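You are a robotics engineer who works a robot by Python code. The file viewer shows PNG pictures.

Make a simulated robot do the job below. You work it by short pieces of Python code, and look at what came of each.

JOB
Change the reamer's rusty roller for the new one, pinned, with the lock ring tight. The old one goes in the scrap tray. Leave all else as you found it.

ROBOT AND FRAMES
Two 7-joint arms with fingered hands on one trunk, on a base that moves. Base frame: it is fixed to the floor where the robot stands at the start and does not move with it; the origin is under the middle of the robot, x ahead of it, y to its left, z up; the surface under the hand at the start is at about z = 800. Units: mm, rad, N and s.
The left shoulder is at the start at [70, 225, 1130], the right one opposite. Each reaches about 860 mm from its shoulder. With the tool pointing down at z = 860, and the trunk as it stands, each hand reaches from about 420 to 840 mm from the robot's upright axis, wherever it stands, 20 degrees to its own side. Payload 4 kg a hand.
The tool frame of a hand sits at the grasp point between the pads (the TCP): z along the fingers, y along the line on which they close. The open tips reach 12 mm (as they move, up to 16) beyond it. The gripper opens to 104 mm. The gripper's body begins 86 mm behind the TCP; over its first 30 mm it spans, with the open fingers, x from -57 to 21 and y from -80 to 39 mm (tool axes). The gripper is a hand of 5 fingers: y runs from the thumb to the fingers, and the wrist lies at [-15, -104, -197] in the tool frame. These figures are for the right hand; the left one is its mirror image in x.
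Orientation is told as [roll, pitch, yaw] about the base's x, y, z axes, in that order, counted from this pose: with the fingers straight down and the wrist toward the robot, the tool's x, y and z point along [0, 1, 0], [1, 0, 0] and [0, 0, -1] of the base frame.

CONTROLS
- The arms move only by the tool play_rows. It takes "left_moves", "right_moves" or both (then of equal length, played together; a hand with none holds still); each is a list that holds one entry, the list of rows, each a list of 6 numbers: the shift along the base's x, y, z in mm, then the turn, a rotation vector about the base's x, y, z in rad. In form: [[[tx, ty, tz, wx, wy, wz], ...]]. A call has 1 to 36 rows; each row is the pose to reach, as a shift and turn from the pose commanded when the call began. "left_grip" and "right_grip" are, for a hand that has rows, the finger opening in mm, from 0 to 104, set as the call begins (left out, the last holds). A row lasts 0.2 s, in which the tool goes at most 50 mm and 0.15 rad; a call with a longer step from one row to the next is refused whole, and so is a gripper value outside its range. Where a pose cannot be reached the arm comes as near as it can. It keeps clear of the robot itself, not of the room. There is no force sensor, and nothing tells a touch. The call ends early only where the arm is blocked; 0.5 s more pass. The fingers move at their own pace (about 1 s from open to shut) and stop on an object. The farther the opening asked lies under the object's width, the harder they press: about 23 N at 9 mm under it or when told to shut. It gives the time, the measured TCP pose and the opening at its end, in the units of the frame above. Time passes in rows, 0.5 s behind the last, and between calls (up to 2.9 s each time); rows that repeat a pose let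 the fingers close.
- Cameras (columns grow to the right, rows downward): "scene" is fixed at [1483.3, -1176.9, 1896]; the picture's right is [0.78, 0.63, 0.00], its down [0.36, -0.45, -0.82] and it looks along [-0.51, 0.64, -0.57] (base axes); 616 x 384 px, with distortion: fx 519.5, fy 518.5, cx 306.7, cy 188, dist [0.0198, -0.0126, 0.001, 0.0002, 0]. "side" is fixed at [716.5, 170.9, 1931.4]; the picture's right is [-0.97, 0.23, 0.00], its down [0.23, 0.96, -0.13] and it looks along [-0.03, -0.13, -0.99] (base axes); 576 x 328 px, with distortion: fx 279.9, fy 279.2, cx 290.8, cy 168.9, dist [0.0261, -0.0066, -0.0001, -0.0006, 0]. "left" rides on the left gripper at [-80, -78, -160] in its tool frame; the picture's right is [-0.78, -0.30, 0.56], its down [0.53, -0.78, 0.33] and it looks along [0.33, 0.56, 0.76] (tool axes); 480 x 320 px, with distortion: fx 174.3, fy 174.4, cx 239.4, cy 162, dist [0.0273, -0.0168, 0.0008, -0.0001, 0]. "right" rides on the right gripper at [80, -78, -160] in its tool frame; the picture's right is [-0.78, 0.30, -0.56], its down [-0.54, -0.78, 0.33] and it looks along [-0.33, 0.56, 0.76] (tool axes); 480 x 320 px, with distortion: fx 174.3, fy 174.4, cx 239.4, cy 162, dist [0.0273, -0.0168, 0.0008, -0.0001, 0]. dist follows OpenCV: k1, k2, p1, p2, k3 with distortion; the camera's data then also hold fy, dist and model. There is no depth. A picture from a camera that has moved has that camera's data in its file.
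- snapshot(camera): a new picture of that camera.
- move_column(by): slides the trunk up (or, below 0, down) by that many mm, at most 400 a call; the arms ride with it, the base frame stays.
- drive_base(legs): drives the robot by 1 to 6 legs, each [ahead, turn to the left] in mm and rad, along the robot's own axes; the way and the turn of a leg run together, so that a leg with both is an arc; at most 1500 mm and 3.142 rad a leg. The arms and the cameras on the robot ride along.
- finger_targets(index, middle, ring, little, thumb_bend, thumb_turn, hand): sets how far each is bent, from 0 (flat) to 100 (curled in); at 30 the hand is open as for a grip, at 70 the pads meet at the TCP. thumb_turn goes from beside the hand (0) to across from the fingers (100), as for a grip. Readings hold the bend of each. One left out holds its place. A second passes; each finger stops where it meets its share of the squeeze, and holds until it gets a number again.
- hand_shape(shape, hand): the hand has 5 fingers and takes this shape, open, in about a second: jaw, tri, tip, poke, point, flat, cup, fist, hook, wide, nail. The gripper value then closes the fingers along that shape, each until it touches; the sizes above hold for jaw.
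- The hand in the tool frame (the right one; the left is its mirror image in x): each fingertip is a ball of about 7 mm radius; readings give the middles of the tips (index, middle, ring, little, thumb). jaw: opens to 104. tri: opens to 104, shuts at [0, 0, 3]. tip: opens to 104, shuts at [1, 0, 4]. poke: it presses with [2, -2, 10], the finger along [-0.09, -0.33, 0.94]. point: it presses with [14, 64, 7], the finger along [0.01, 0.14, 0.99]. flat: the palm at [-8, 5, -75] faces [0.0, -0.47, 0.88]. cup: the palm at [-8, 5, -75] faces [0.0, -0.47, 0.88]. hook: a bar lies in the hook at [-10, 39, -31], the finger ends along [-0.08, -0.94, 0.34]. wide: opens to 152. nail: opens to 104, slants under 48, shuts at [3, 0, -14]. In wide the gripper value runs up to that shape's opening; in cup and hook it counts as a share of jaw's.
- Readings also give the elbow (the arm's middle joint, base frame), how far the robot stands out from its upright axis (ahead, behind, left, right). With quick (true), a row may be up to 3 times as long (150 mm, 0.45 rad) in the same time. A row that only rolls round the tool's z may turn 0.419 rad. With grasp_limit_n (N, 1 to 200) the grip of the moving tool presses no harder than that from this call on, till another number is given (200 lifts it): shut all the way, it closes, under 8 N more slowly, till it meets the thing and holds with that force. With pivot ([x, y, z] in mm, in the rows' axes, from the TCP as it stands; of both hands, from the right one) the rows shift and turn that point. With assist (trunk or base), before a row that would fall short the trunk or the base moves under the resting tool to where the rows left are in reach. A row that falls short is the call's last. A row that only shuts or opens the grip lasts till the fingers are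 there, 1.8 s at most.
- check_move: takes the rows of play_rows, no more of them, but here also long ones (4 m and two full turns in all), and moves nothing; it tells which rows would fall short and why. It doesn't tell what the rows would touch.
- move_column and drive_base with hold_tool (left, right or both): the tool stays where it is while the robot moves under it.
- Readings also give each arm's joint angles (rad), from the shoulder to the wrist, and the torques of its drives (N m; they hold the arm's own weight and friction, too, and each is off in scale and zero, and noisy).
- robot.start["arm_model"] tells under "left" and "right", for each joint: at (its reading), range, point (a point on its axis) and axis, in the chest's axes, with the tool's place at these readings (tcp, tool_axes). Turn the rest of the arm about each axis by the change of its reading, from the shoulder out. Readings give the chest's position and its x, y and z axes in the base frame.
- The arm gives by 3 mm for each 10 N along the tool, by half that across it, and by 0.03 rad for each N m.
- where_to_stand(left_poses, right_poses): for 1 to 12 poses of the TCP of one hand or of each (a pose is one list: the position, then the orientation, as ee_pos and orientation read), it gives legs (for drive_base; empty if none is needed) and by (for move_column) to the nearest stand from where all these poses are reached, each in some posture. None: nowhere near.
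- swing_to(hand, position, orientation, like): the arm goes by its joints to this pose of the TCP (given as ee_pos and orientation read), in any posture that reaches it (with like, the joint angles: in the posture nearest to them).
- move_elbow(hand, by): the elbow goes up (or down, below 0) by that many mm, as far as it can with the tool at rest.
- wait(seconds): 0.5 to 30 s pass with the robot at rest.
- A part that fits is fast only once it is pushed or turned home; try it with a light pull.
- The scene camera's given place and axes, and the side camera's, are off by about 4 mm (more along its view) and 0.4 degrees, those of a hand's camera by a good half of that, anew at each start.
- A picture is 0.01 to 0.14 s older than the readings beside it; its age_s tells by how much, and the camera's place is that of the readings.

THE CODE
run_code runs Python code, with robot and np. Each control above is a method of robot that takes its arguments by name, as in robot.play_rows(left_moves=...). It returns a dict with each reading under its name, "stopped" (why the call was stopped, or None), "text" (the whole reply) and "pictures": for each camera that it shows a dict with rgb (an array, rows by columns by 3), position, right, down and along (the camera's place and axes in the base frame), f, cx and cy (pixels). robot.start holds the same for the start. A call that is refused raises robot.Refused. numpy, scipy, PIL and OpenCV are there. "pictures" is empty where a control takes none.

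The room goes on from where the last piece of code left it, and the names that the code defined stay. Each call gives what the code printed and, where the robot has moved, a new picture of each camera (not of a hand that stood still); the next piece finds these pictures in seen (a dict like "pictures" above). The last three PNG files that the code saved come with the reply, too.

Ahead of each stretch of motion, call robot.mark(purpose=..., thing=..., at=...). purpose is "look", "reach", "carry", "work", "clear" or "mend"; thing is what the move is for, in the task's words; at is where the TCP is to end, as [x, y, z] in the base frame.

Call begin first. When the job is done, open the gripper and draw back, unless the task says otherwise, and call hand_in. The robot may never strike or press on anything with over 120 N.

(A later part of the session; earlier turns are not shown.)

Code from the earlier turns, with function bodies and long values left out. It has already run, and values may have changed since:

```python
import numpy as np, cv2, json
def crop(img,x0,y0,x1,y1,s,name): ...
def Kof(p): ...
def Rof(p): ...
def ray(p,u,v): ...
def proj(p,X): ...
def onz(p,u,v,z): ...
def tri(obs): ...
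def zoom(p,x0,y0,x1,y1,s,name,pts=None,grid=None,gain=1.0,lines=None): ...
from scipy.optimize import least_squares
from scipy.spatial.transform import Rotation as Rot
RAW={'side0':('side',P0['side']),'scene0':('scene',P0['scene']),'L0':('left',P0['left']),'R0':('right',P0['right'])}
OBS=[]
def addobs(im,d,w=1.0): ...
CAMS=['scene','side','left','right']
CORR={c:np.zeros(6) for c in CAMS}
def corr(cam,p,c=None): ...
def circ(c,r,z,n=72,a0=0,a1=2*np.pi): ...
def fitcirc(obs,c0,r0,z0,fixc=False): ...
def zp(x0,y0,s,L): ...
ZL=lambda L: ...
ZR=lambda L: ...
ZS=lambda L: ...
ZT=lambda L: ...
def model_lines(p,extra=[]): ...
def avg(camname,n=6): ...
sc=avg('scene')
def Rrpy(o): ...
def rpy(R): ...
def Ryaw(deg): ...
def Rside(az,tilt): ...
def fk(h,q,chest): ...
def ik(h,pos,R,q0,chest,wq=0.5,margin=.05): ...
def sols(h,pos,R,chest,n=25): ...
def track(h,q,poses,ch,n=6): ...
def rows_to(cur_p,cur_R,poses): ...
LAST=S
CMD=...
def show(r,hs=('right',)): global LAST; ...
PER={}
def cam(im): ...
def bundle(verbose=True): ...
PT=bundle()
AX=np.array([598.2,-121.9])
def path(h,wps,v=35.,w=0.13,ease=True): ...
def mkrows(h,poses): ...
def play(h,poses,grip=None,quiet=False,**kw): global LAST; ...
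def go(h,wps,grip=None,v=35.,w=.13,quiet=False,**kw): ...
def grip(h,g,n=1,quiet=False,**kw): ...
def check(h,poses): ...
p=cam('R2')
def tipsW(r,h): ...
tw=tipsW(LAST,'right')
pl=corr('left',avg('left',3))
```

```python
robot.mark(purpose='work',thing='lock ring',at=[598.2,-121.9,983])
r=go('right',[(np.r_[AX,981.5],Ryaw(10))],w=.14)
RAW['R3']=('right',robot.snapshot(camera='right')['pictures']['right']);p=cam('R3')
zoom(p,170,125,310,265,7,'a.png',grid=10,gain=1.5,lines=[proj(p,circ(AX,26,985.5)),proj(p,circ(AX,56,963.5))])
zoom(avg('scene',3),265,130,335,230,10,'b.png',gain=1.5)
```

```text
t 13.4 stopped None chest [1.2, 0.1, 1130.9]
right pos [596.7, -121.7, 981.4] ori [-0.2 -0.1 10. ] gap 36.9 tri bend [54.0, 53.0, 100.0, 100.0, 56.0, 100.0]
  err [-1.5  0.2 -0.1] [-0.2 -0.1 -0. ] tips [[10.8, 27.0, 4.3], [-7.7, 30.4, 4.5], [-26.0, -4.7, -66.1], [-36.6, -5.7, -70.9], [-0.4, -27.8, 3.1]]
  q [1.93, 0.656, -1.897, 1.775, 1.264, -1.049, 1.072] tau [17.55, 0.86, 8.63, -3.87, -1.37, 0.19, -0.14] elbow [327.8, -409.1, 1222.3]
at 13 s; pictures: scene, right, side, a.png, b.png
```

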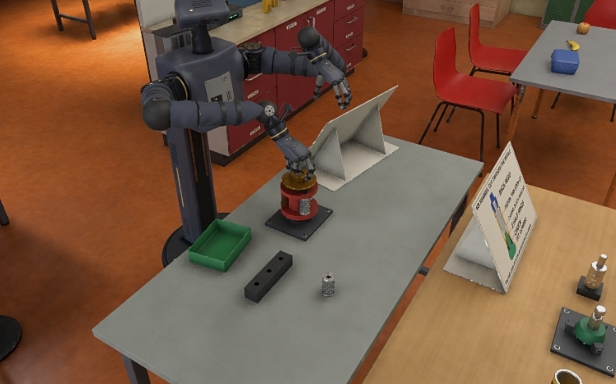

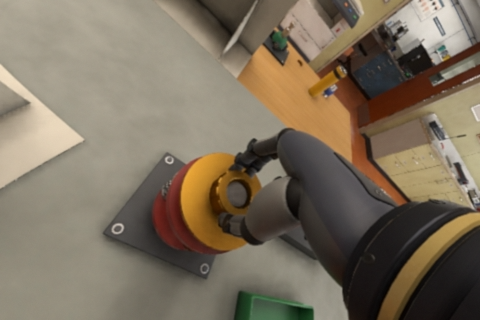

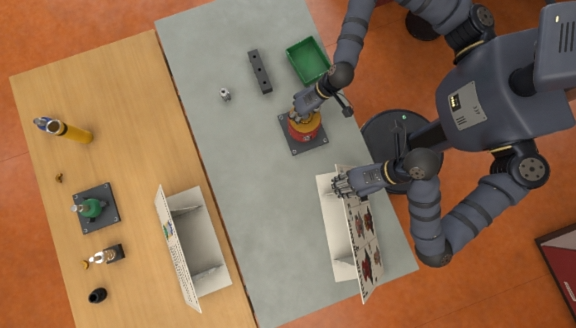

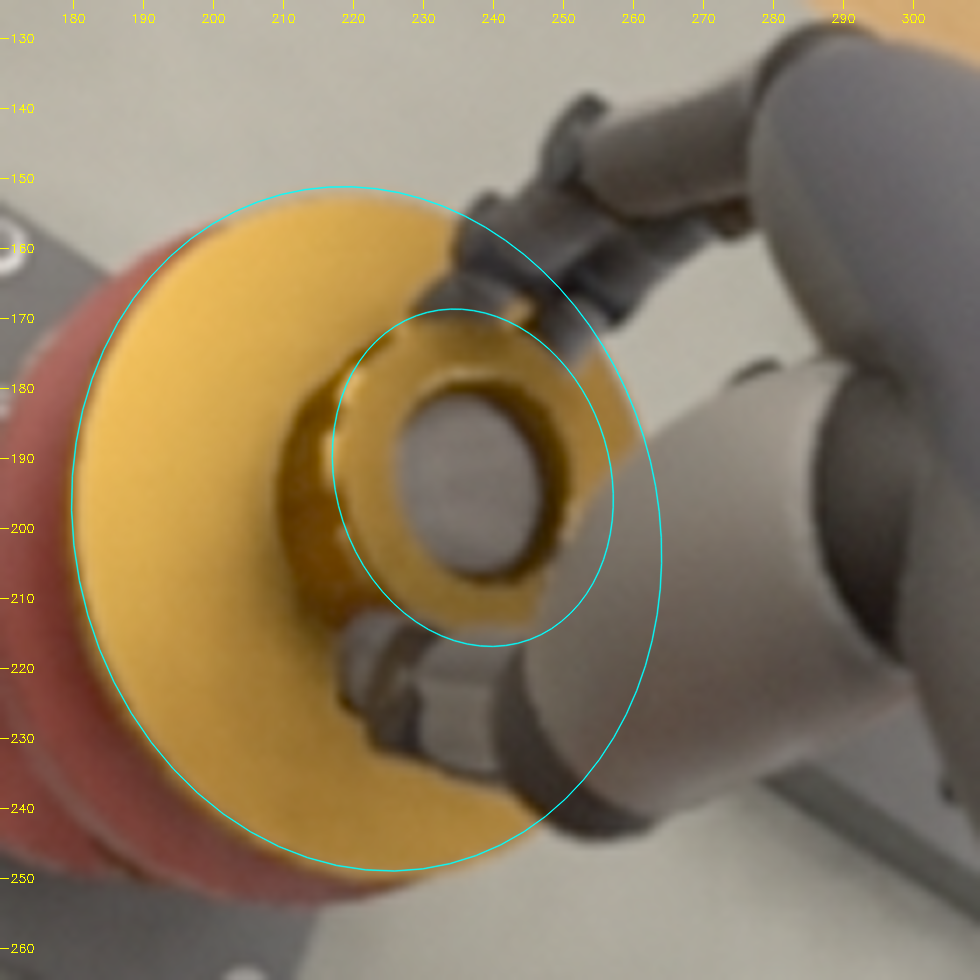

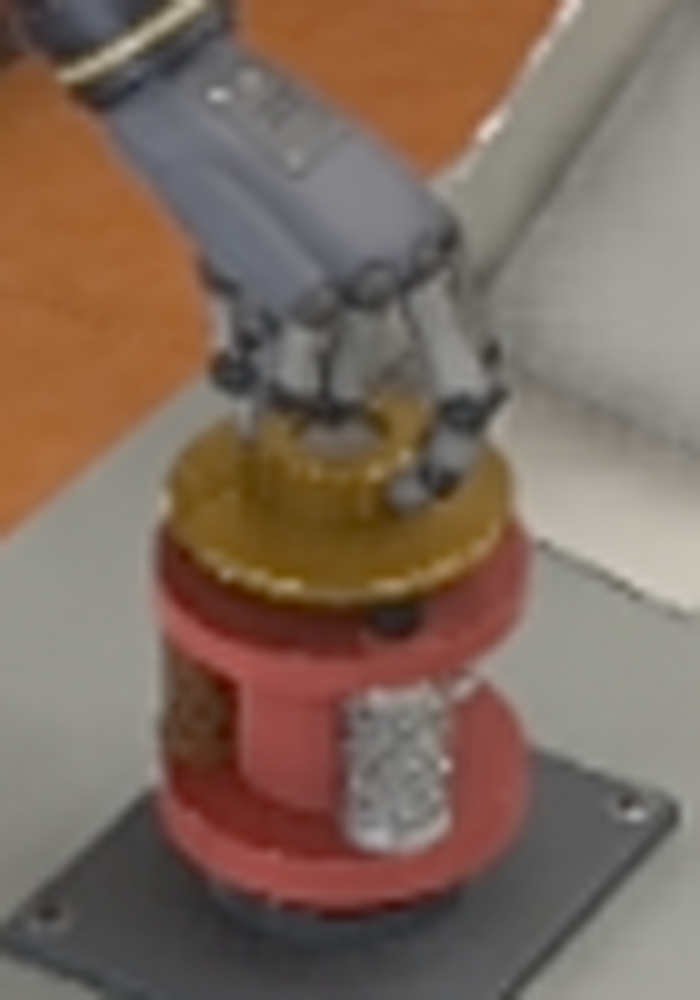

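```python
def edge_rows(img,cols,r0,r1):
    # sub-pixel row of the gold -> red change under the flange's front edge
    f=img.astype(float);g=f[...,1]/(f[...,0]+1e-6);out=[]
    G=f[...,1]
    for c in cols:
        pr=G[r0:r1,c];lo=np.min(pr[-5:]);i=int(np.argmax(pr[:-4]));hi=np.median(G[r0:r0+3,c]);th=(hi+lo)/2
        j=np.where((pr[:-1]>=th)&(pr[1:]<th))[0]
        j=j[0];out.append(r0+j+(pr[j]-th)/(pr[j]-pr[j+1]))
    return np.array(out)
pc=cam('scene0');fe=AX+56*(pc['position'][:2]-AX)/np.linalg.norm(pc['position'][:2]-AX)
PXZ=1/(proj(pc,np.r_[fe,960])[0,1]-proj(pc,np.r_[fe,961])[0,1]);print('mm/px',PXZ)
E0=edge_rows(sc['rgb'],range(293,301),185,195);print(E0.round(2))
def rise(n=4,r0=185):
    s=avg('scene',n);e=edge_rows(s['rgb'],range(293,301),r0,195);d=(E0-e)*PXZ;print('rise',d.mean().round(2),d.round(1));return s
rise()
r=go('right',[(np.r_[AX,982.5],Ryaw(119))],w=.2)
s=rise()
zoom(s,265,130,335,230,10,'b.png',gain=1.5)
```

```text
mm/px 3.8194567543760374
[189.53 189.6  189.58 189.85 190.   190.02 190.   189.9 ]
rise -0.09 [-0.4 -0.2 -0.7  0.1  0.5 -0.1 -0.1  0.3]
t 15.7 stopped None chest [0.5, 0.4, 1132.0]
right pos [598.1, -125.1, 982.8] ori [  0.    0.2 118.8] gap 37.2 tri bend [54.0, 53.0, 100.0, 100.0, 55.0, 100.0]
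  err [-0.1 -3.2  0.3] [-0.2 -0.1 -0.2] tips [[9.6, 28.2, 4.2], [-9.4, 29.7, 4.1], [-26.0, -4.7, -66.1], [-36.6, -5.7, -70.9], [0.9, -28.6, 3.3]]
  q [1.625, 0.412, -1.503, 0.909, 2.201, -1.653, -1.515] tau [20.37, -1.84, 7.2, 0.23, 1.34, 1.0, -0.21] elbow [382.7, -337.7, 1150.7]
rise 0.83 [-0.3 -0.2 -0.3  0.9  1.5  1.6  1.7  1.6]
at 16 s; pictures: scene, right, side, b.png
```

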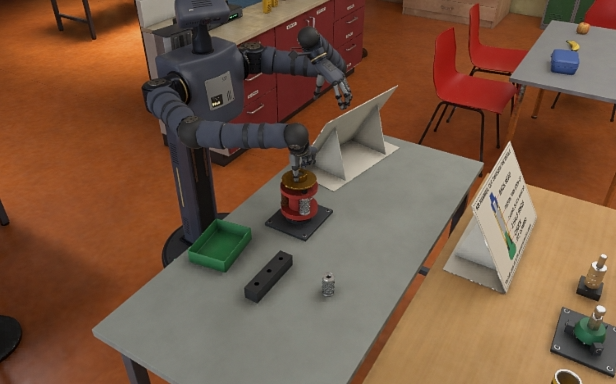

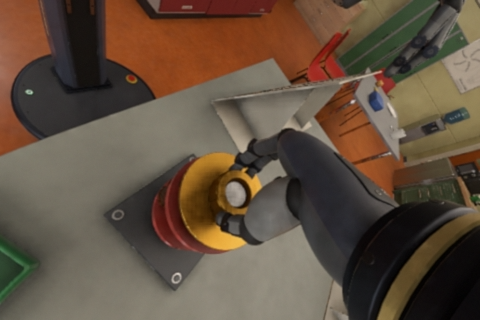

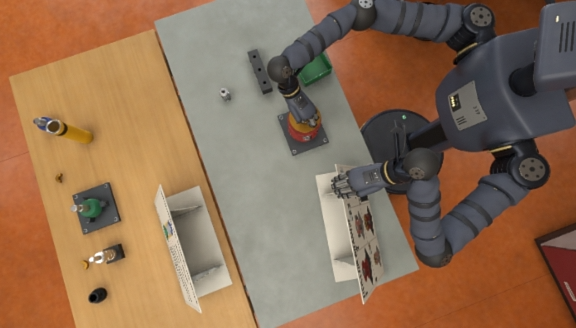

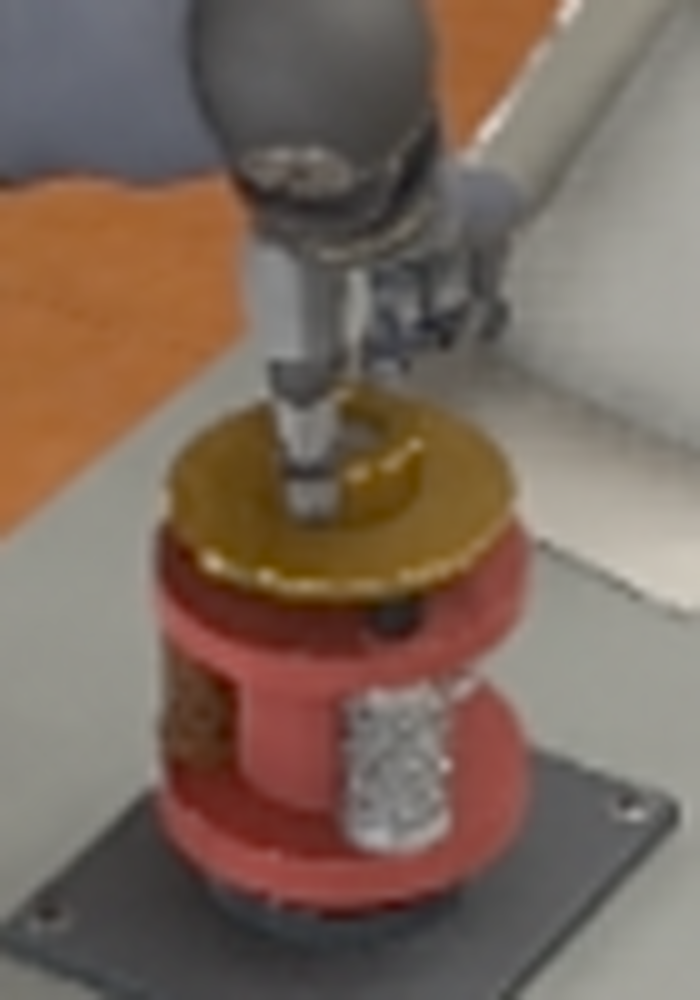

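```python
RAW['R4']=('right',seen['right'])
def ringc(p,uv,rad=7):
    # centre of a bright washer near uv
    u,v=uv;s=8;x0,y0=int(round(u))-rad-2,int(round(v))-rad-2
    c=cv2.resize(p['rgb'][y0:y0+2*rad+5,x0:x0+2*rad+5].astype(np.float32).mean(2),None,fx=s,fy=s,interpolation=cv2.INTER_CUBIC)
    yy,xx=np.mgrid[:c.shape[0],:c.shape[1]];cu,cv_=(u-x0+.5)*s-.5,(v-y0+.5)*s-.5
    m=np.hypot(xx-cu,yy-cv_)<rad*s
    lo=np.percentile(c[m],20);hi=c[m].max();b=((c>lo+(hi-lo)*.4)&m).astype(np.uint8)
    cs,_=cv2.findContours(b,cv2.RETR_EXTERNAL,cv2.CHAIN_APPROX_NONE);k=max(cs,key=cv2.contourArea);M=cv2.moments(cv2.convexHull(k))
    return (x0+(M['m10']/M['m00']+.5)/s-.5,y0+(M['m01']/M['m00']+.5)/s-.5)
tiles=[]
for im in ('R2','R3','R4'):
    p=cam(im);pts=[]
    for k in 'ABCD':
        uv=proj(p,PT[k])[0]
        try: c=ringc(p,uv,8);pts.append(c);print(im,k,uv.round(1),np.round(c,1))
        except Exception as e: print(im,k,e)
    zoom(p,95,140,275,295,6,im+'.png',grid=10,gain=1.3,pts=pts)
```

```text
R2 A [194.6 160. ] [199.  161.2]
R2 B [119.  212.2] [118.6 211.8]
R2 C [175.9 277.6] [175.1 276.3]
R2 D [233.9 209.7] [235.4 203.4]
R3 A [231.3 199.3] [231.4 196.8]
R3 B [169.1 159.1] [168.8 159.7]
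R3 C [117.6 227.3] [117.3 228.2]
R3 D [204.1 267.2] [204.3 268.2]
R4 A [178.5 277.8] [176.1 277.6]
R4 B [234.1 209.2] [234.6 203.8]
R4 C [194.6 160.8] [195.7 160.9]
R4 D [120.3 214.8] [117.7 214.3]
at 16 s; pictures: R2.png, R3.png, R4.png
```

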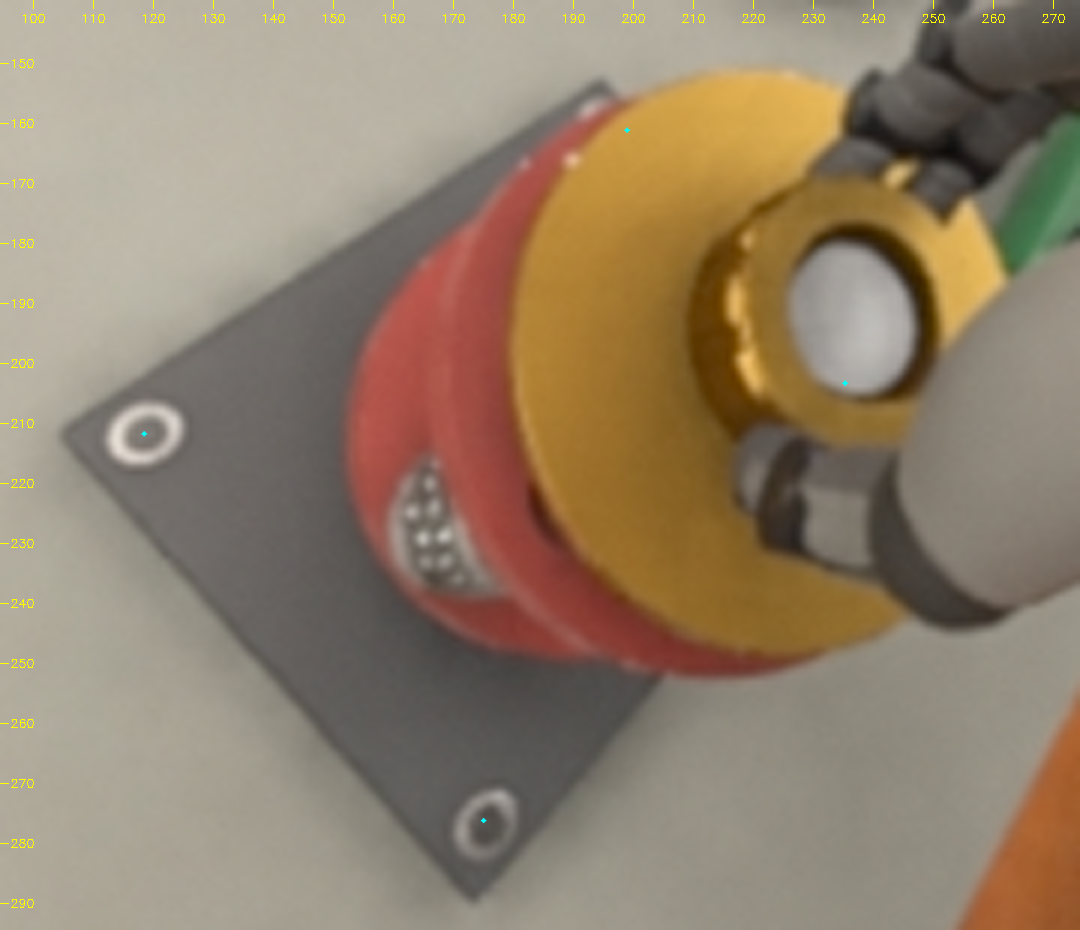

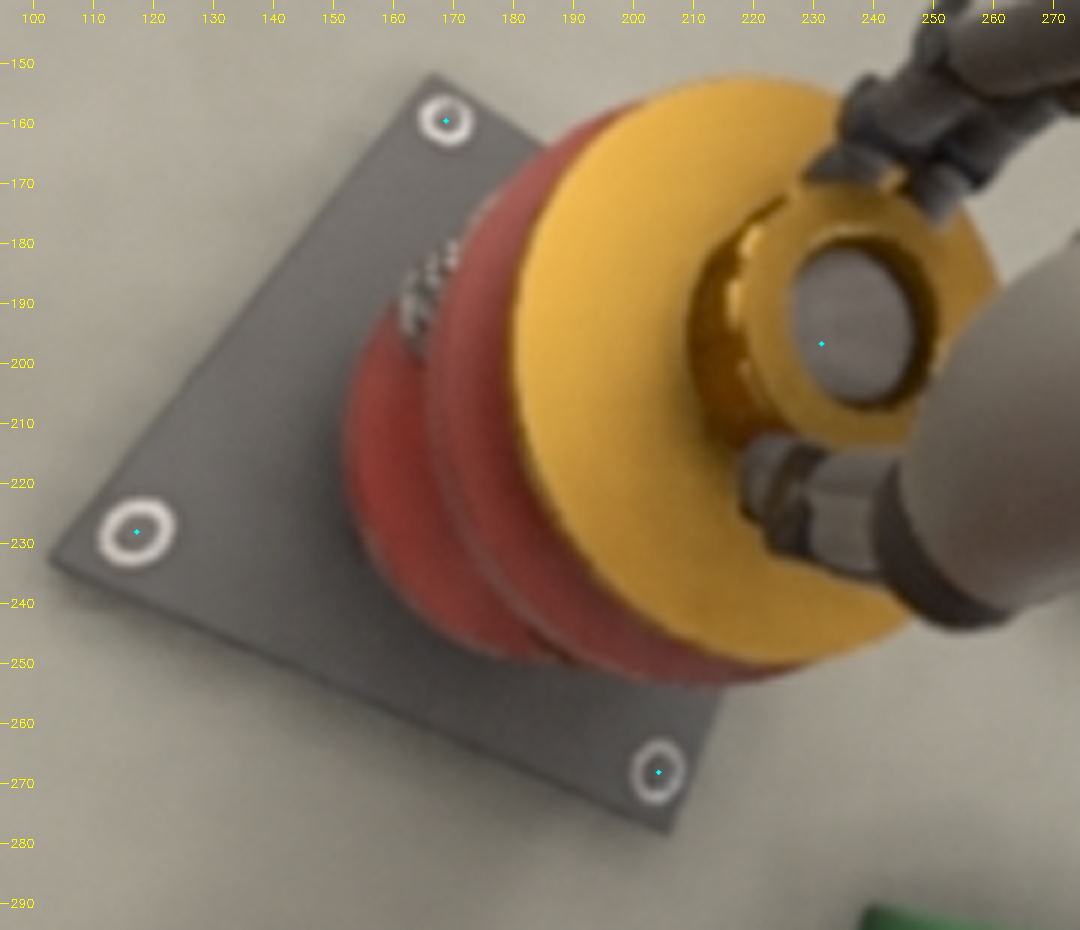

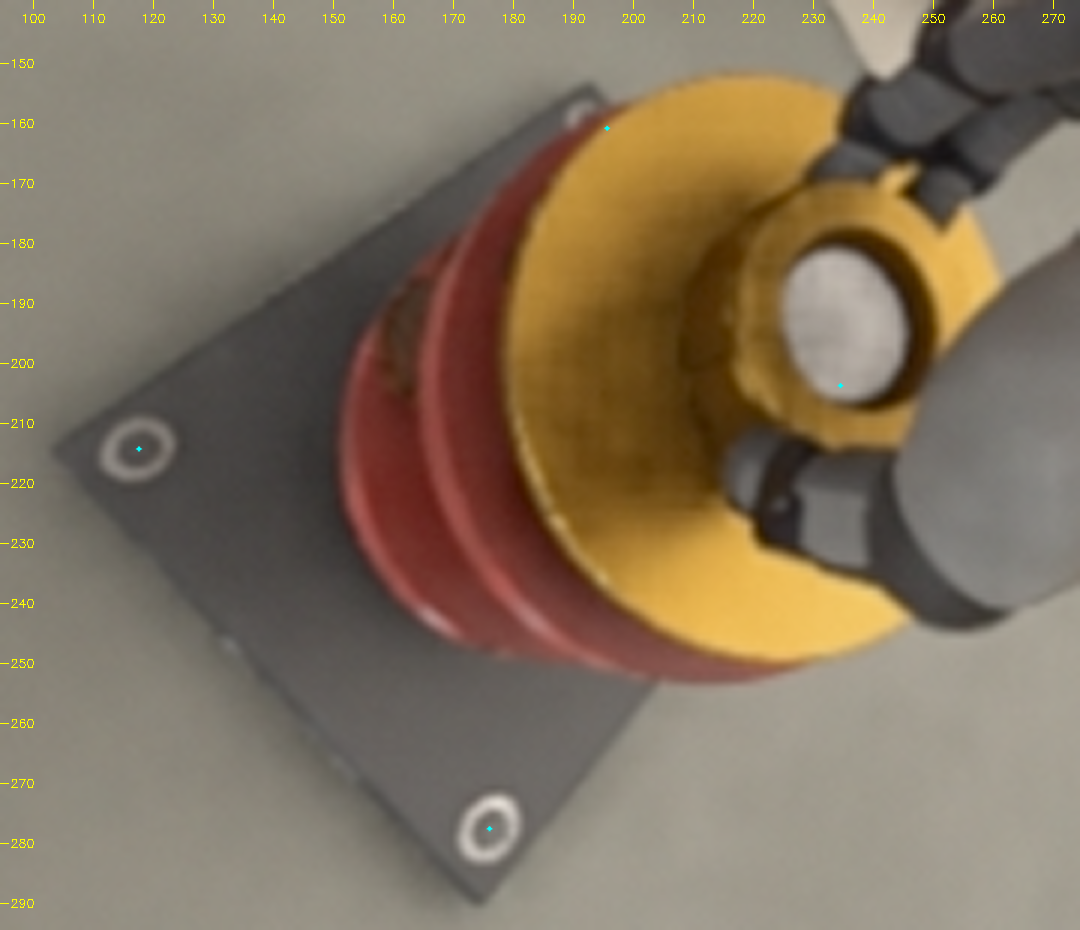

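```python
Z=lambda L:zp(95,140,6,L)
addobs('R2',dict(B=(118.6,211.8),C=(175.1,276.5),stud=Z([(853,316)])[0]))
addobs('R3',dict(B=(168.8,159.7),C=(117.3,228.2),D=(204.3,268.2),stud=Z([(852,322)])[0]))
addobs('R4',dict(A=(176.1,277.6),D=(117.7,214.3),stud=Z([(844,324)])[0]))
PT=bundle()
print(np.mean([PT[k] for k in 'ABCD'],0)); print({k:v.round(4) for k,v in PER.items()})
print('bore R2',fitcirc({'R2':Z([(862,224),(942,315),(870,402),(790,300),(915,250)])},PT['stud'][:2],16.4,985,True))
print('bore R4',fitcirc({'R4':Z([(858,228),(937,320),(868,409),(782,305),(910,252)])},PT['stud'][:2],16.4,985,True))
```

```text
A [ 674.6 -190.7  811.5] [0.6 0.5 2. ]
B [653.9 -38.5 812.4] [0.6 0.5 2.1]
C [521.6 -55.9 812.4] [0.5 0.5 2.1]
D [ 541.3 -208.4  812.8] [0.5 0.5 1.9]
h1 [ 723.5 -460.4  839.4] [0.9 1.  1.9]
h2 [ 715.4 -400.5  839. ] [0.9 0.9 1.9]
h3 [ 707.9 -341.1  839.1] [0.8 0.8 1.9]
nr [ 876.2 -330.7  861.9] [1.  0.9 1.8]
stud [ 597.6 -123.3  981.1] [0.4 0.4 1.4]
scene [-0.3092  0.9216  1.6179  0.0045  0.0035  0.0035]
side [ 0.0232  1.3442 -0.4139  0.0028  0.0005 -0.0001]
left [ 0.3237 -0.1018 -3.5373  0.0012 -0.0029  0.0006]
right [ 1.0557  1.6442  1.7517  0.0034 -0.002  -0.    ]
rms 0.1 [('R1', 'stud', array([-0.1, -0.3])), ('scene0', 'stud', array([-0.2,  0.3])), ('L0', 'B', array([0. , 0.3])), ('side0', 'stud', array([0. , 0.2]))]
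[ 597.862353   -123.3667555   812.27497947]
{'L0': array([ 0.0506, -0.0159, -0.1827,  0.0004, -0.0011,  0.0002]), 'R0': array([ 0.0663,  0.2768,  0.1078,  0.0004, -0.0012,  0.0006]), 'R1': array([-0.3205, -0.2494,  0.121 ,  0.0005,  0.0008, -0.0004]), 'R2': array([ 0.4011,  0.183 , -0.0889,  0.0004, -0.0008,  0.0002]), 'R3': array([-0.3761, -0.0506,  0.0941, -0.0005,  0.0007, -0.0009]), 'R4': array([ 0.3942,  0.0971, -0.1434,  0.0005, -0.0004,  0.0005])}
bore R2 (array([ 597.6, -123.3,   16.1,  986.5]), array([-0.2,  0. , -0.2,  0.3,  0.2,  0. ,  0. ]))
bore R4 (array([ 597.6, -123.3,   16.5,  987.6]), array([-0.1, -0.1, -0.5,  0.4,  0.4,  0. ,  0. ]))
at 16 s; pictures: none, as the robot has not moved
```

```python
AX=np.array([597.7,-123.35])
def roll(h,y0,y1,z0,z1,w,c=None):
    c=AX if c is None else c
    n=int(np.ceil(abs(np.radians(y1-y0))/w))
    return [(np.r_[c,z0+(z1-z0)*i/n],Ryaw(y0+(y1-y0)*i/n)) for i in range(1,n+1)]
z=982.0
r=play('right',[(np.r_[AX,z],Ryaw(119))]*2+roll('right',119,-60,z,z,.3),grip=68)
pl=corr('left',avg('left',3));s=rise()
r=grip('right',0)
r=play('right',roll('right',-60,119,z,z+3.5,.145))
s=rise()
RAW['R5']=('right',robot.snapshot(camera='right')['pictures']['right']);p=cam('R5')
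zoom(p,95,140,275,295,6,'a.png',grid=10,gain=1.3)
zoom(s,265,130,335,230,10,'b.png',gain=1.5)
```

```text
t 19.3 stopped None chest [1.0, 0.1, 1131.9]
right pos [598.3, -122.9, 981.3] ori [ -0.2  -0.1 -60.2] gap 68.0 tri bend [44.0, 43.0, 95.0, 96.0, 44.0, 99.0]
  err [ 0.6  0.4 -0.7] [-0.2  0.2 -0.2] tips [[7.9, 40.8, 4.2], [-8.9, 41.9, 3.7], [-24.8, -7.3, -55.5], [-36.5, -7.8, -62.7], [-0.2, -42.0, 2.7]]
  q [1.943, 0.279, -1.96, 1.47, 1.422, -1.702, 2.149] tau [16.95, 0.4, 5.79, -2.5, -0.61, -0.33, -0.03] elbow [373.7, -298.0, 1240.3]
rise -0.45 [-1.2 -1.1 -1.5 -0.4  0.2 -0.2  0.1  0.4]
t 21.5 stopped None chest [1.5, 0.4, 1131.9]
right pos [598.1, -122.7, 981.4] ori [ -0.2  -0.1 -60.2] gap 38.8 tri bend [54.0, 54.0, 100.0, 100.0, 55.0, 100.0]
  err [ 0.4  0.6 -0.6] [-0.2  0.2 -0.2] tips [[9.3, 28.1, 4.4], [-9.1, 27.8, 3.9], [-25.9, -6.8, -63.1], [-36.0, -6.5, -68.4], [1.5, -29.2, 2.9]]
  q [1.944, 0.281, -1.96, 1.473, 1.424, -1.703, 2.15] tau [18.28, 1.19, 6.24, -2.2, -0.56, -0.67, -0.09] elbow [370.7, -299.2, 1241.4]
t 26.4 stopped None chest [0.5, -0.6, 1131.3]
right pos [599.1, -123.9, 983.4] ori [  0.1  -0.1 118.9] gap 38.0 tri bend [54.0, 54.0, 100.0, 100.0, 55.0, 100.0]
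  err [ 1.4 -0.6 -2.1] [-0.   0.1 -0.1] tips [[8.3, 27.0, 4.6], [-8.5, 29.2, 3.4], [-24.6, -4.3, -65.1], [-37.2, -5.9, -70.7], [1.5, -29.2, 2.9]]
  q [1.623, 0.403, -1.496, 0.899, 2.199, -1.66, -1.515] tau [21.84, -0.81, 6.9, 0.13, 1.6, 0.03, 0.09] elbow [379.8, -337.4, 1151.2]
rise 1.8 [2.7 1.9 0.8 1.4 1.9 1.7 2.1 1.9]
at 26 s; pictures: scene, side, a.png, b.png
```

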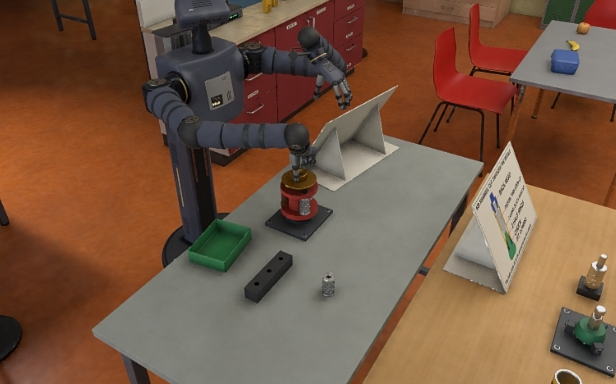

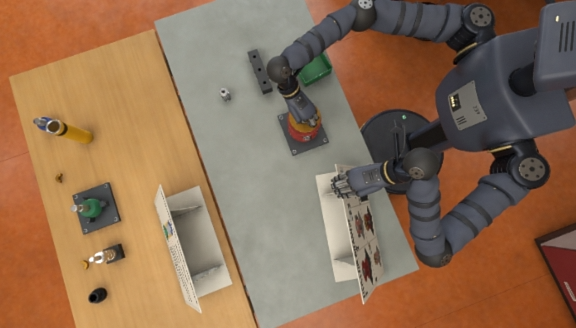

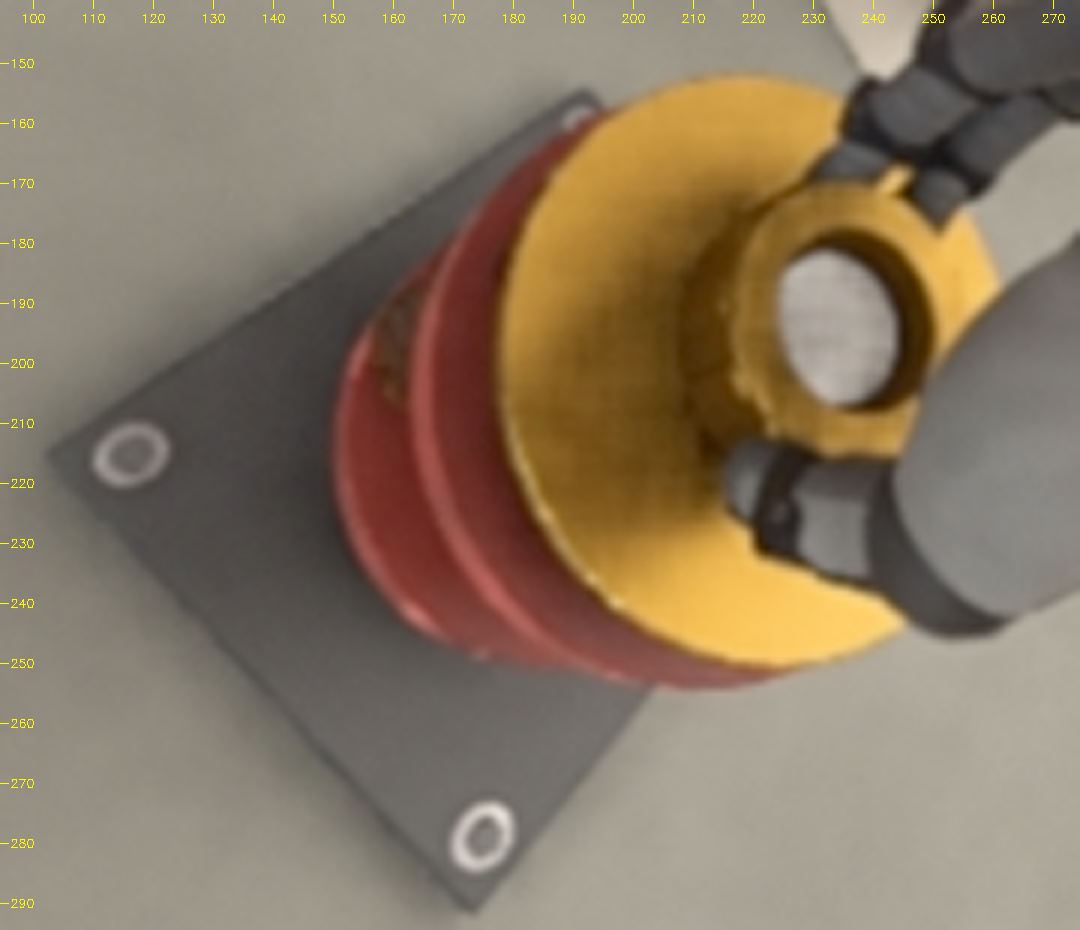

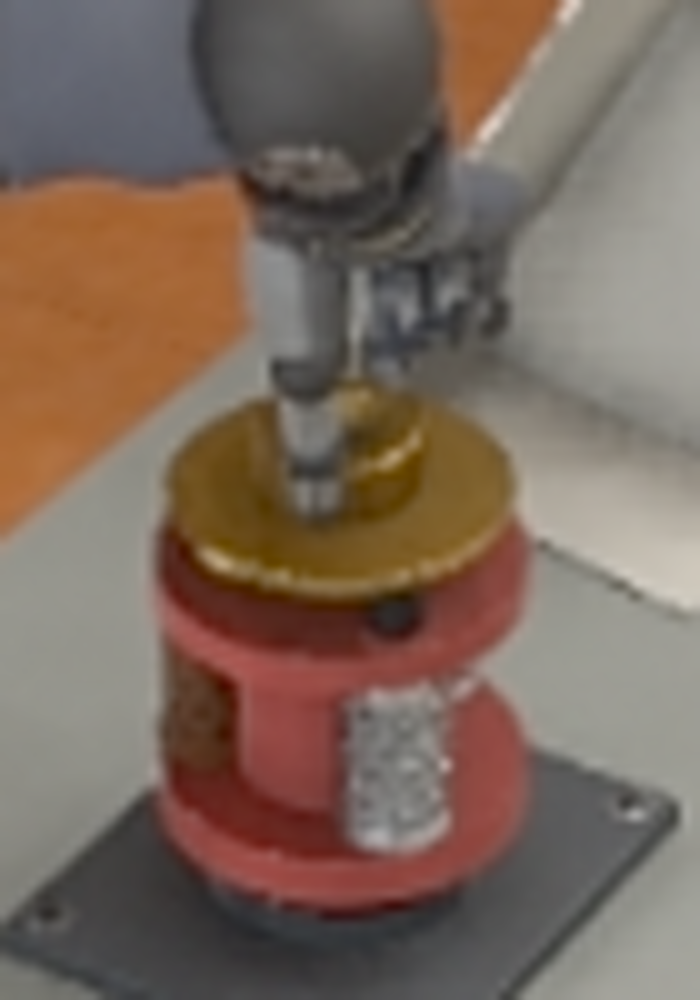

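```python
def crescent(p,name=None):
    # width (px) of the dark bore wall beside the stud, along rows through the stud's middle
    f=p['rgb'].astype(float);out=[]
    c=cv2.resize(f[170:215,220:260],None,fx=8,fy=8,interpolation=cv2.INTER_CUBIC)
    for row in range(22*8,25*8,4):
        B=c[row,:,2];Rr=c[row,:,0]
        i=16*8+int(np.argmin(Rr[16*8:33*8]));hb=np.median(B[10*8:16*8]);a=i
        while a>0 and B[a]<(hb+B[i])/2:a-=1
        hr=Rr[i:i+64].max();b=i
        while Rr[b]<(hr+Rr[i])/2:b+=1
        out.append((220+a/8,220+b/8))
    o=np.mean(out,0);return o.round(2),(o[1]-o[0]).round(2)
for im in ('R2','R3','R4','R5'):print(im,crescent(RAW[im][1]))
def snap(nm,c='right',n=1):
    RAW[nm]=(c,avg(c,n));return cam(nm)
z=983.5
r=play('right',[(np.r_[AX,z],Ryaw(119))]*2+roll('right',119,-60,z,z,.3),grip=68,quiet=True)
r=grip('right',0)
print(crescent(snap('R6a')))
r=play('right',roll('right',-60,119,z,z+4.5,.145))
s=rise()
p=snap('R6');print(crescent(p))
zoom(p,95,140,275,295,6,'a.png',grid=10,gain=1.3)
zoom(s,265,130,335,230,10,'b.png',gain=1.5)
```

```text
R2 (array([247.29, 251.48]), np.float64(4.19))
R3 (array([246.21, 251.48]), np.float64(5.27))
R4 (array([245.48, 251.17]), np.float64(5.69))
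R5 (array([243.98, 250.69]), np.float64(6.71))
t 31.3 stopped None chest [-0.2, -0.1, 1129.2]
right pos [599.1, -124.0, 983.0] ori [  0.   -0.1 -60. ] gap 39.8 tri bend [54.0, 54.0, 99.0, 100.0, 55.0, 100.0]
  err [ 1.4 -0.7 -0.5] [-0. -0. -0.] tips [[8.9, 27.2, 4.2], [-8.8, 28.1, 3.7], [-24.8, -6.4, -61.6], [-36.5, -6.9, -66.9], [0.7, -29.5, 2.5]]
  q [1.981, 0.271, -2.005, 1.477, 1.461, -1.67, 2.155] tau [17.47, 0.03, 6.72, -2.37, -0.29, -0.48, -0.12] elbow [367.5, -296.9, 1248.7]
(array([242.96, 249.88]), np.float64(6.92))
t 36.1 stopped None chest [0.9, -0.0, 1132.8]
right pos [598.8, -122.5, 985.3] ori [ -0.1  -0.2 118.8] gap 38.1 tri bend [55.0, 55.0, 100.0, 100.0, 55.0, 100.0]
  err [ 1.1  0.8 -2.7] [ 0.2 -0.  -0.2] tips [[8.9, 27.2, 4.2], [-9.2, 26.4, 3.9], [-25.1, -5.4, -66.5], [-36.9, -4.5, -71.1], [0.9, -29.4, 2.3]]
  q [1.628, 0.41, -1.504, 0.909, 2.208, -1.651, -1.513] tau [22.71, -0.59, 8.35, 0.11, 1.65, -0.13, 0.03] elbow [378.8, -337.8, 1151.0]
rise 3.91 [3.3 3.4 3.2 4.1 4.7 4.2 4.  4.4]
(array([242.04, 250.19]), np.float64(8.15))
at 36 s; pictures: scene, side, a.png, b.png
```

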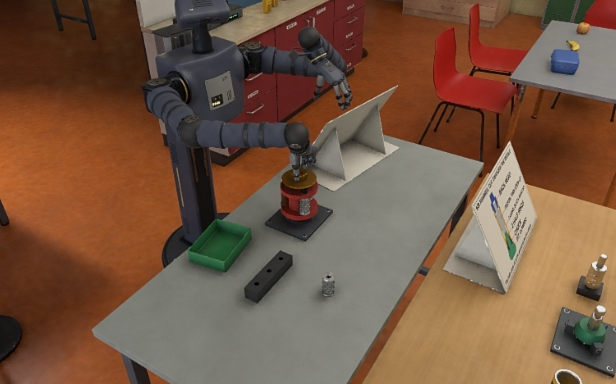

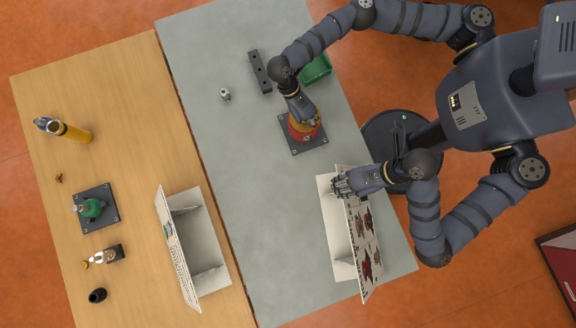

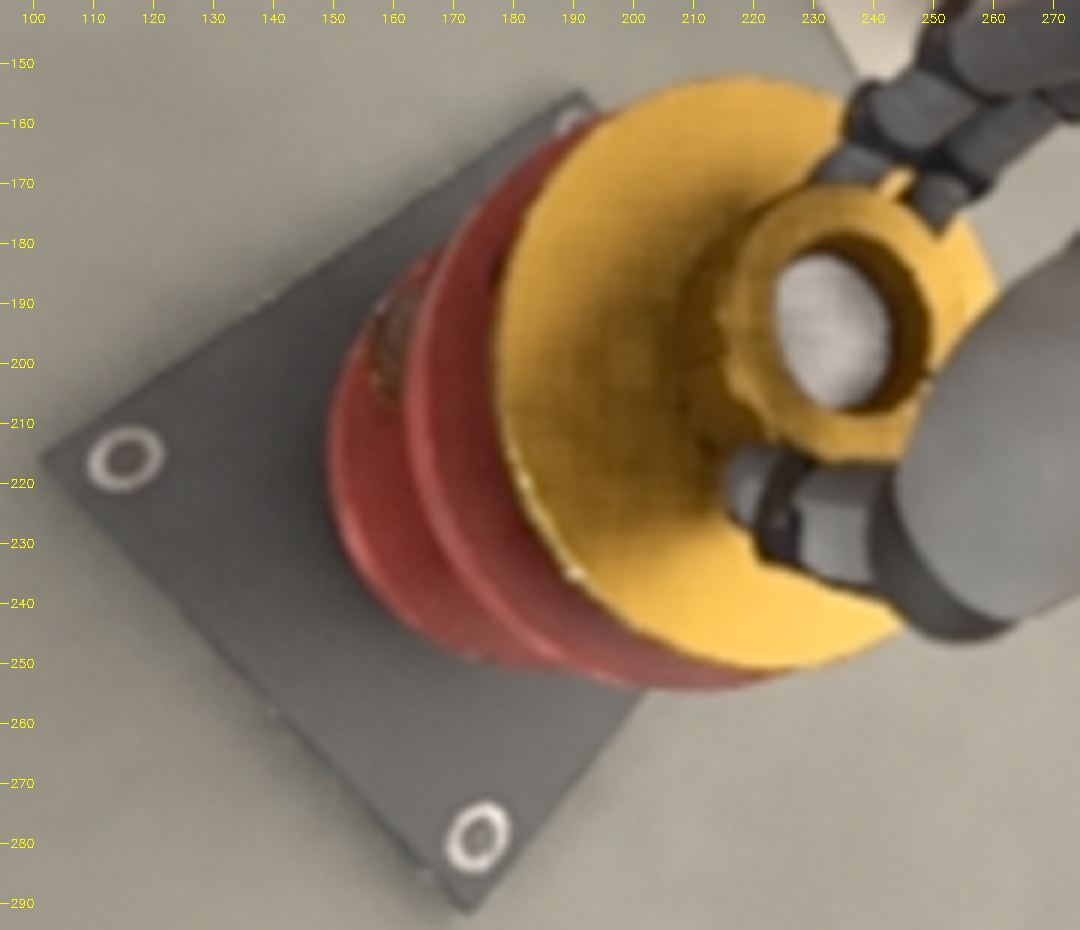

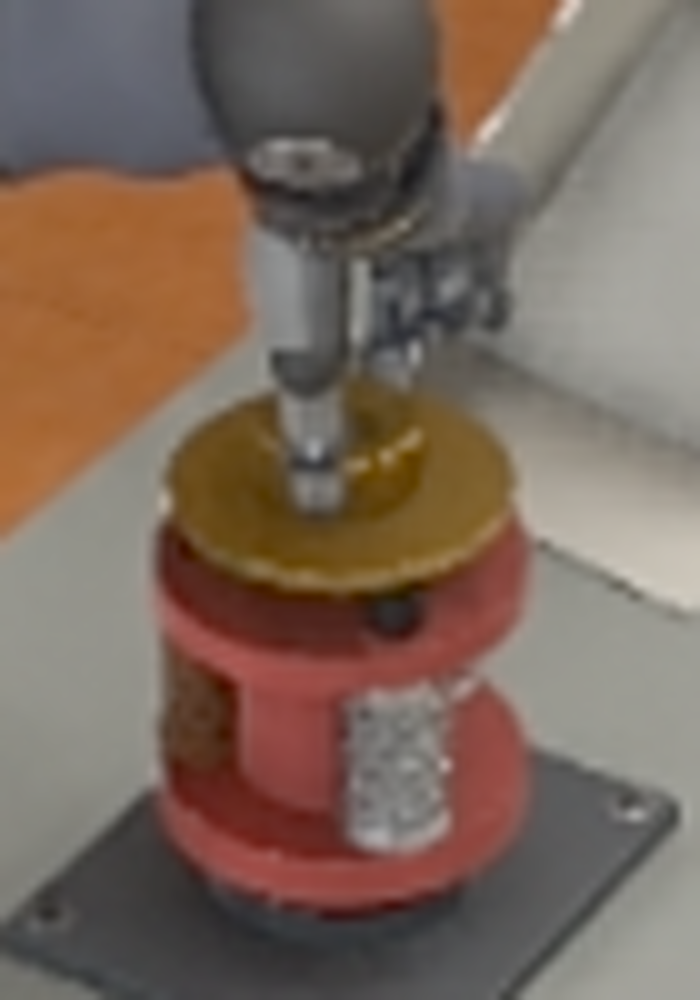

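```python
r=go('right',[(np.r_[AX,991],None)])
p=snap('R7');print(crescent(p));s=rise(r0=184)
```

```text
t 36.7 stopped None chest [0.7, -0.2, 1126.8]
right pos [599.0, -122.7, 985.8] ori [  0.1  -0.2 118.8] gap 38.1 tri bend [54.0, 54.0, 100.0, 100.0, 55.0, 100.0]
  err [ 1.3  0.6 -5.2] [ 0.1  0.1 -0.2] tips [[8.9, 27.2, 4.2], [-9.2, 26.4, 3.9], [-25.1, -5.4, -66.5], [-36.9, -4.5, -71.1], [0.9, -29.4, 2.3]]
  q [1.663, 0.408, -1.56, 0.902, 2.257, -1.646, -1.52] tau [26.36, 1.23, 9.6, -0.91, 1.82, -0.01, 0.01] elbow [379.2, -338.9, 1154.4]
(array([242.06, 250.  ]), np.float64(7.94))
rise 3.94 [3.1 3.3 3.2 4.2 4.8 4.2 4.2 4.5]
at 37 s; pictures: scene, side
```

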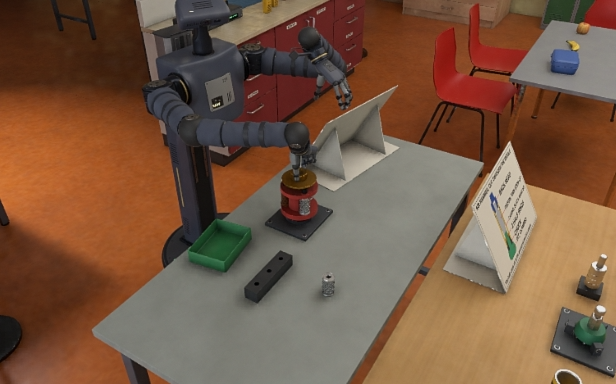

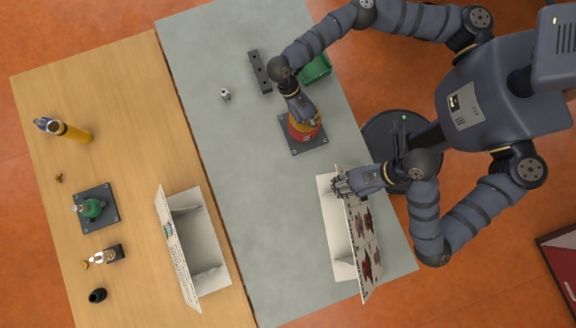

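```python
z=985.5
r=play('right',[(np.r_[AX,z],Ryaw(119))]*2+roll('right',119,-60,z,z,.3),grip=68,quiet=True)
r=grip('right',0)
print(crescent(snap('R8a')))
r=play('right',roll('right',-60,119,z,z+6,.145))
s=rise(r0=184)
p=snap('R8');print(crescent(p))
zoom(p,95,140,275,295,6,'a.png',grid=10,gain=1.3)
zoom(s,265,130,335,230,10,'b.png',gain=1.5)
```

```text
t 41.5 stopped None chest [1.0, 0.4, 1129.4]
right pos [599.2, -122.9, 984.9] ori [  0.   -0.2 -59.9] gap 40.7 tri bend [54.0, 54.0, 98.0, 99.0, 55.0, 100.0]
  err [ 1.5  0.4 -0.6] [-0.1 -0.1  0.1] tips [[8.7, 27.6, 3.9], [-9.2, 28.7, 4.1], [-25.5, -7.0, -60.8], [-35.4, -7.8, -65.6], [-0.2, -30.1, 2.3]]
  q [2.0, 0.262, -2.028, 1.477, 1.48, -1.653, 2.152] tau [17.57, 1.14, 6.1, -2.73, -0.32, -0.51, -0.13] elbow [368.7, -292.0, 1256.4]
(array([241.71, 249.92]), np.float64(8.21))
t 46.3 stopped None chest [2.0, 0.4, 1132.6]
right pos [597.8, -123.8, 989.0] ori [ -0.2  -0.5 119.2] gap 37.3 tri bend [54.0, 54.0, 100.0, 100.0, 55.0, 100.0]
  err [ 0.1 -0.5 -2.5] [0.5 0.1 0.2] tips [[9.1, 27.3, 3.3], [-9.6, 28.5, 4.0], [-24.5, -3.8, -65.6], [-37.0, -5.7, -70.5], [-0.2, -30.1, 2.3]]
  q [1.644, 0.407, -1.531, 0.899, 2.236, -1.655, -1.527] tau [24.86, -0.82, 8.98, -0.2, 1.92, 0.39, 0.05] elbow [382.9, -336.1, 1157.4]
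rise 5.35 [6.5 6.  4.5 4.9 5.1 5.3 5.3 5.3]
(array([240.42, 249.52]), np.float64(9.1))
at 46 s; pictures: scene, side, a.png, b.png
```

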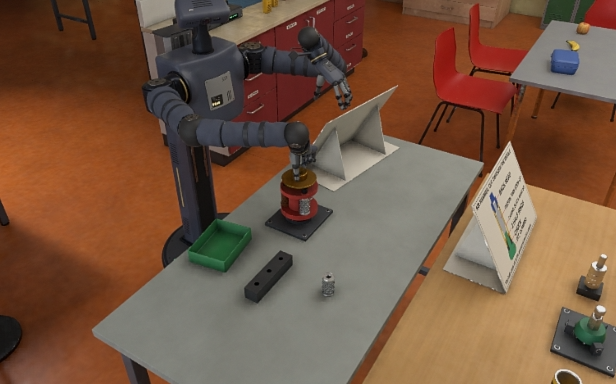

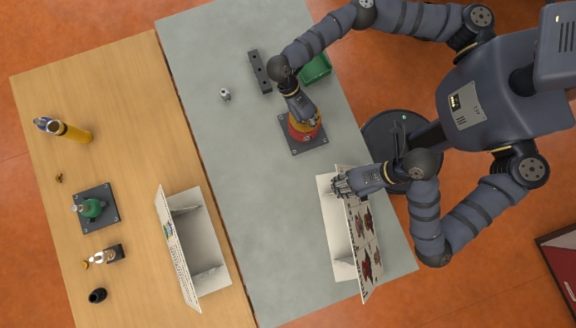

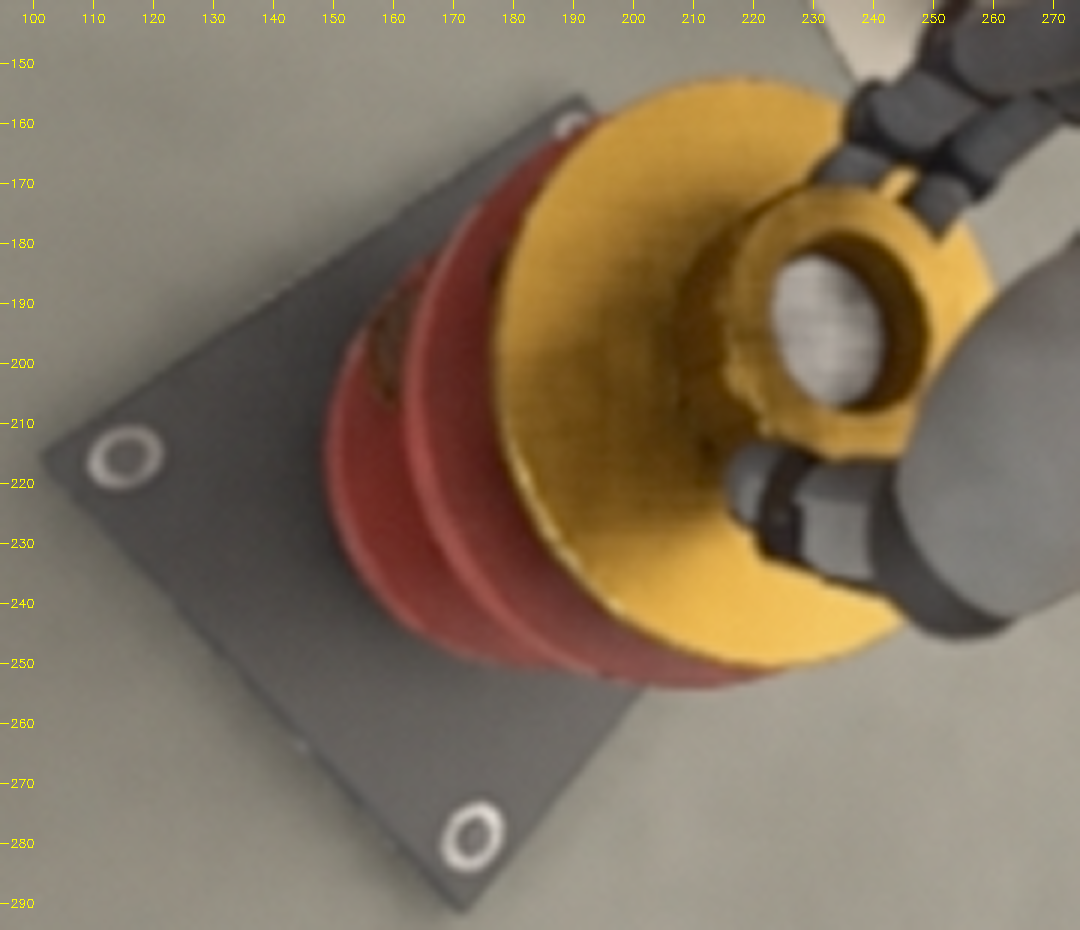

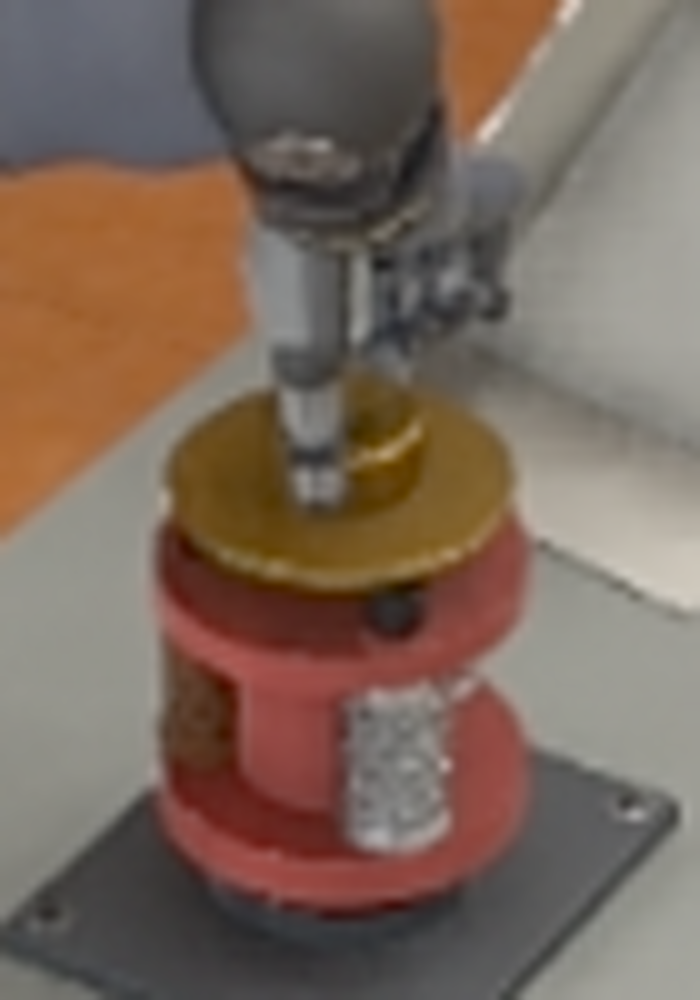

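```python
r=go('right',[(np.r_[AX,994],None)])
p=snap('R9');print(crescent(p));s=rise(r0=183)
```

```text
t 46.7 stopped None chest [2.1, 0.2, 1132.5]
right pos [597.9, -123.5, 989.3] ori [  0.1  -0.2 118.9] gap 36.9 tri bend [54.0, 54.0, 100.0, 100.0, 55.0, 100.0]
  err [ 0.2 -0.2 -4.7] [ 0.2  0.2 -0.1] tips [[9.1, 27.3, 3.3], [-7.7, 27.6, 4.9], [-24.5, -3.8, -65.6], [-37.0, -5.7, -70.5], [-0.2, -30.1, 2.3]]
  q [1.646, 0.405, -1.531, 0.899, 2.232, -1.655, -1.522] tau [27.13, -0.74, 9.83, -0.25, 2.07, 0.46, 0.03] elbow [382.9, -336.1, 1157.4]
(array([240.44, 249.31]), np.float64(8.88))
rise 5.26 [6.3 6.  4.5 4.7 5.1 5.2 5.1 5.2]
at 47 s; pictures: scene, side
```

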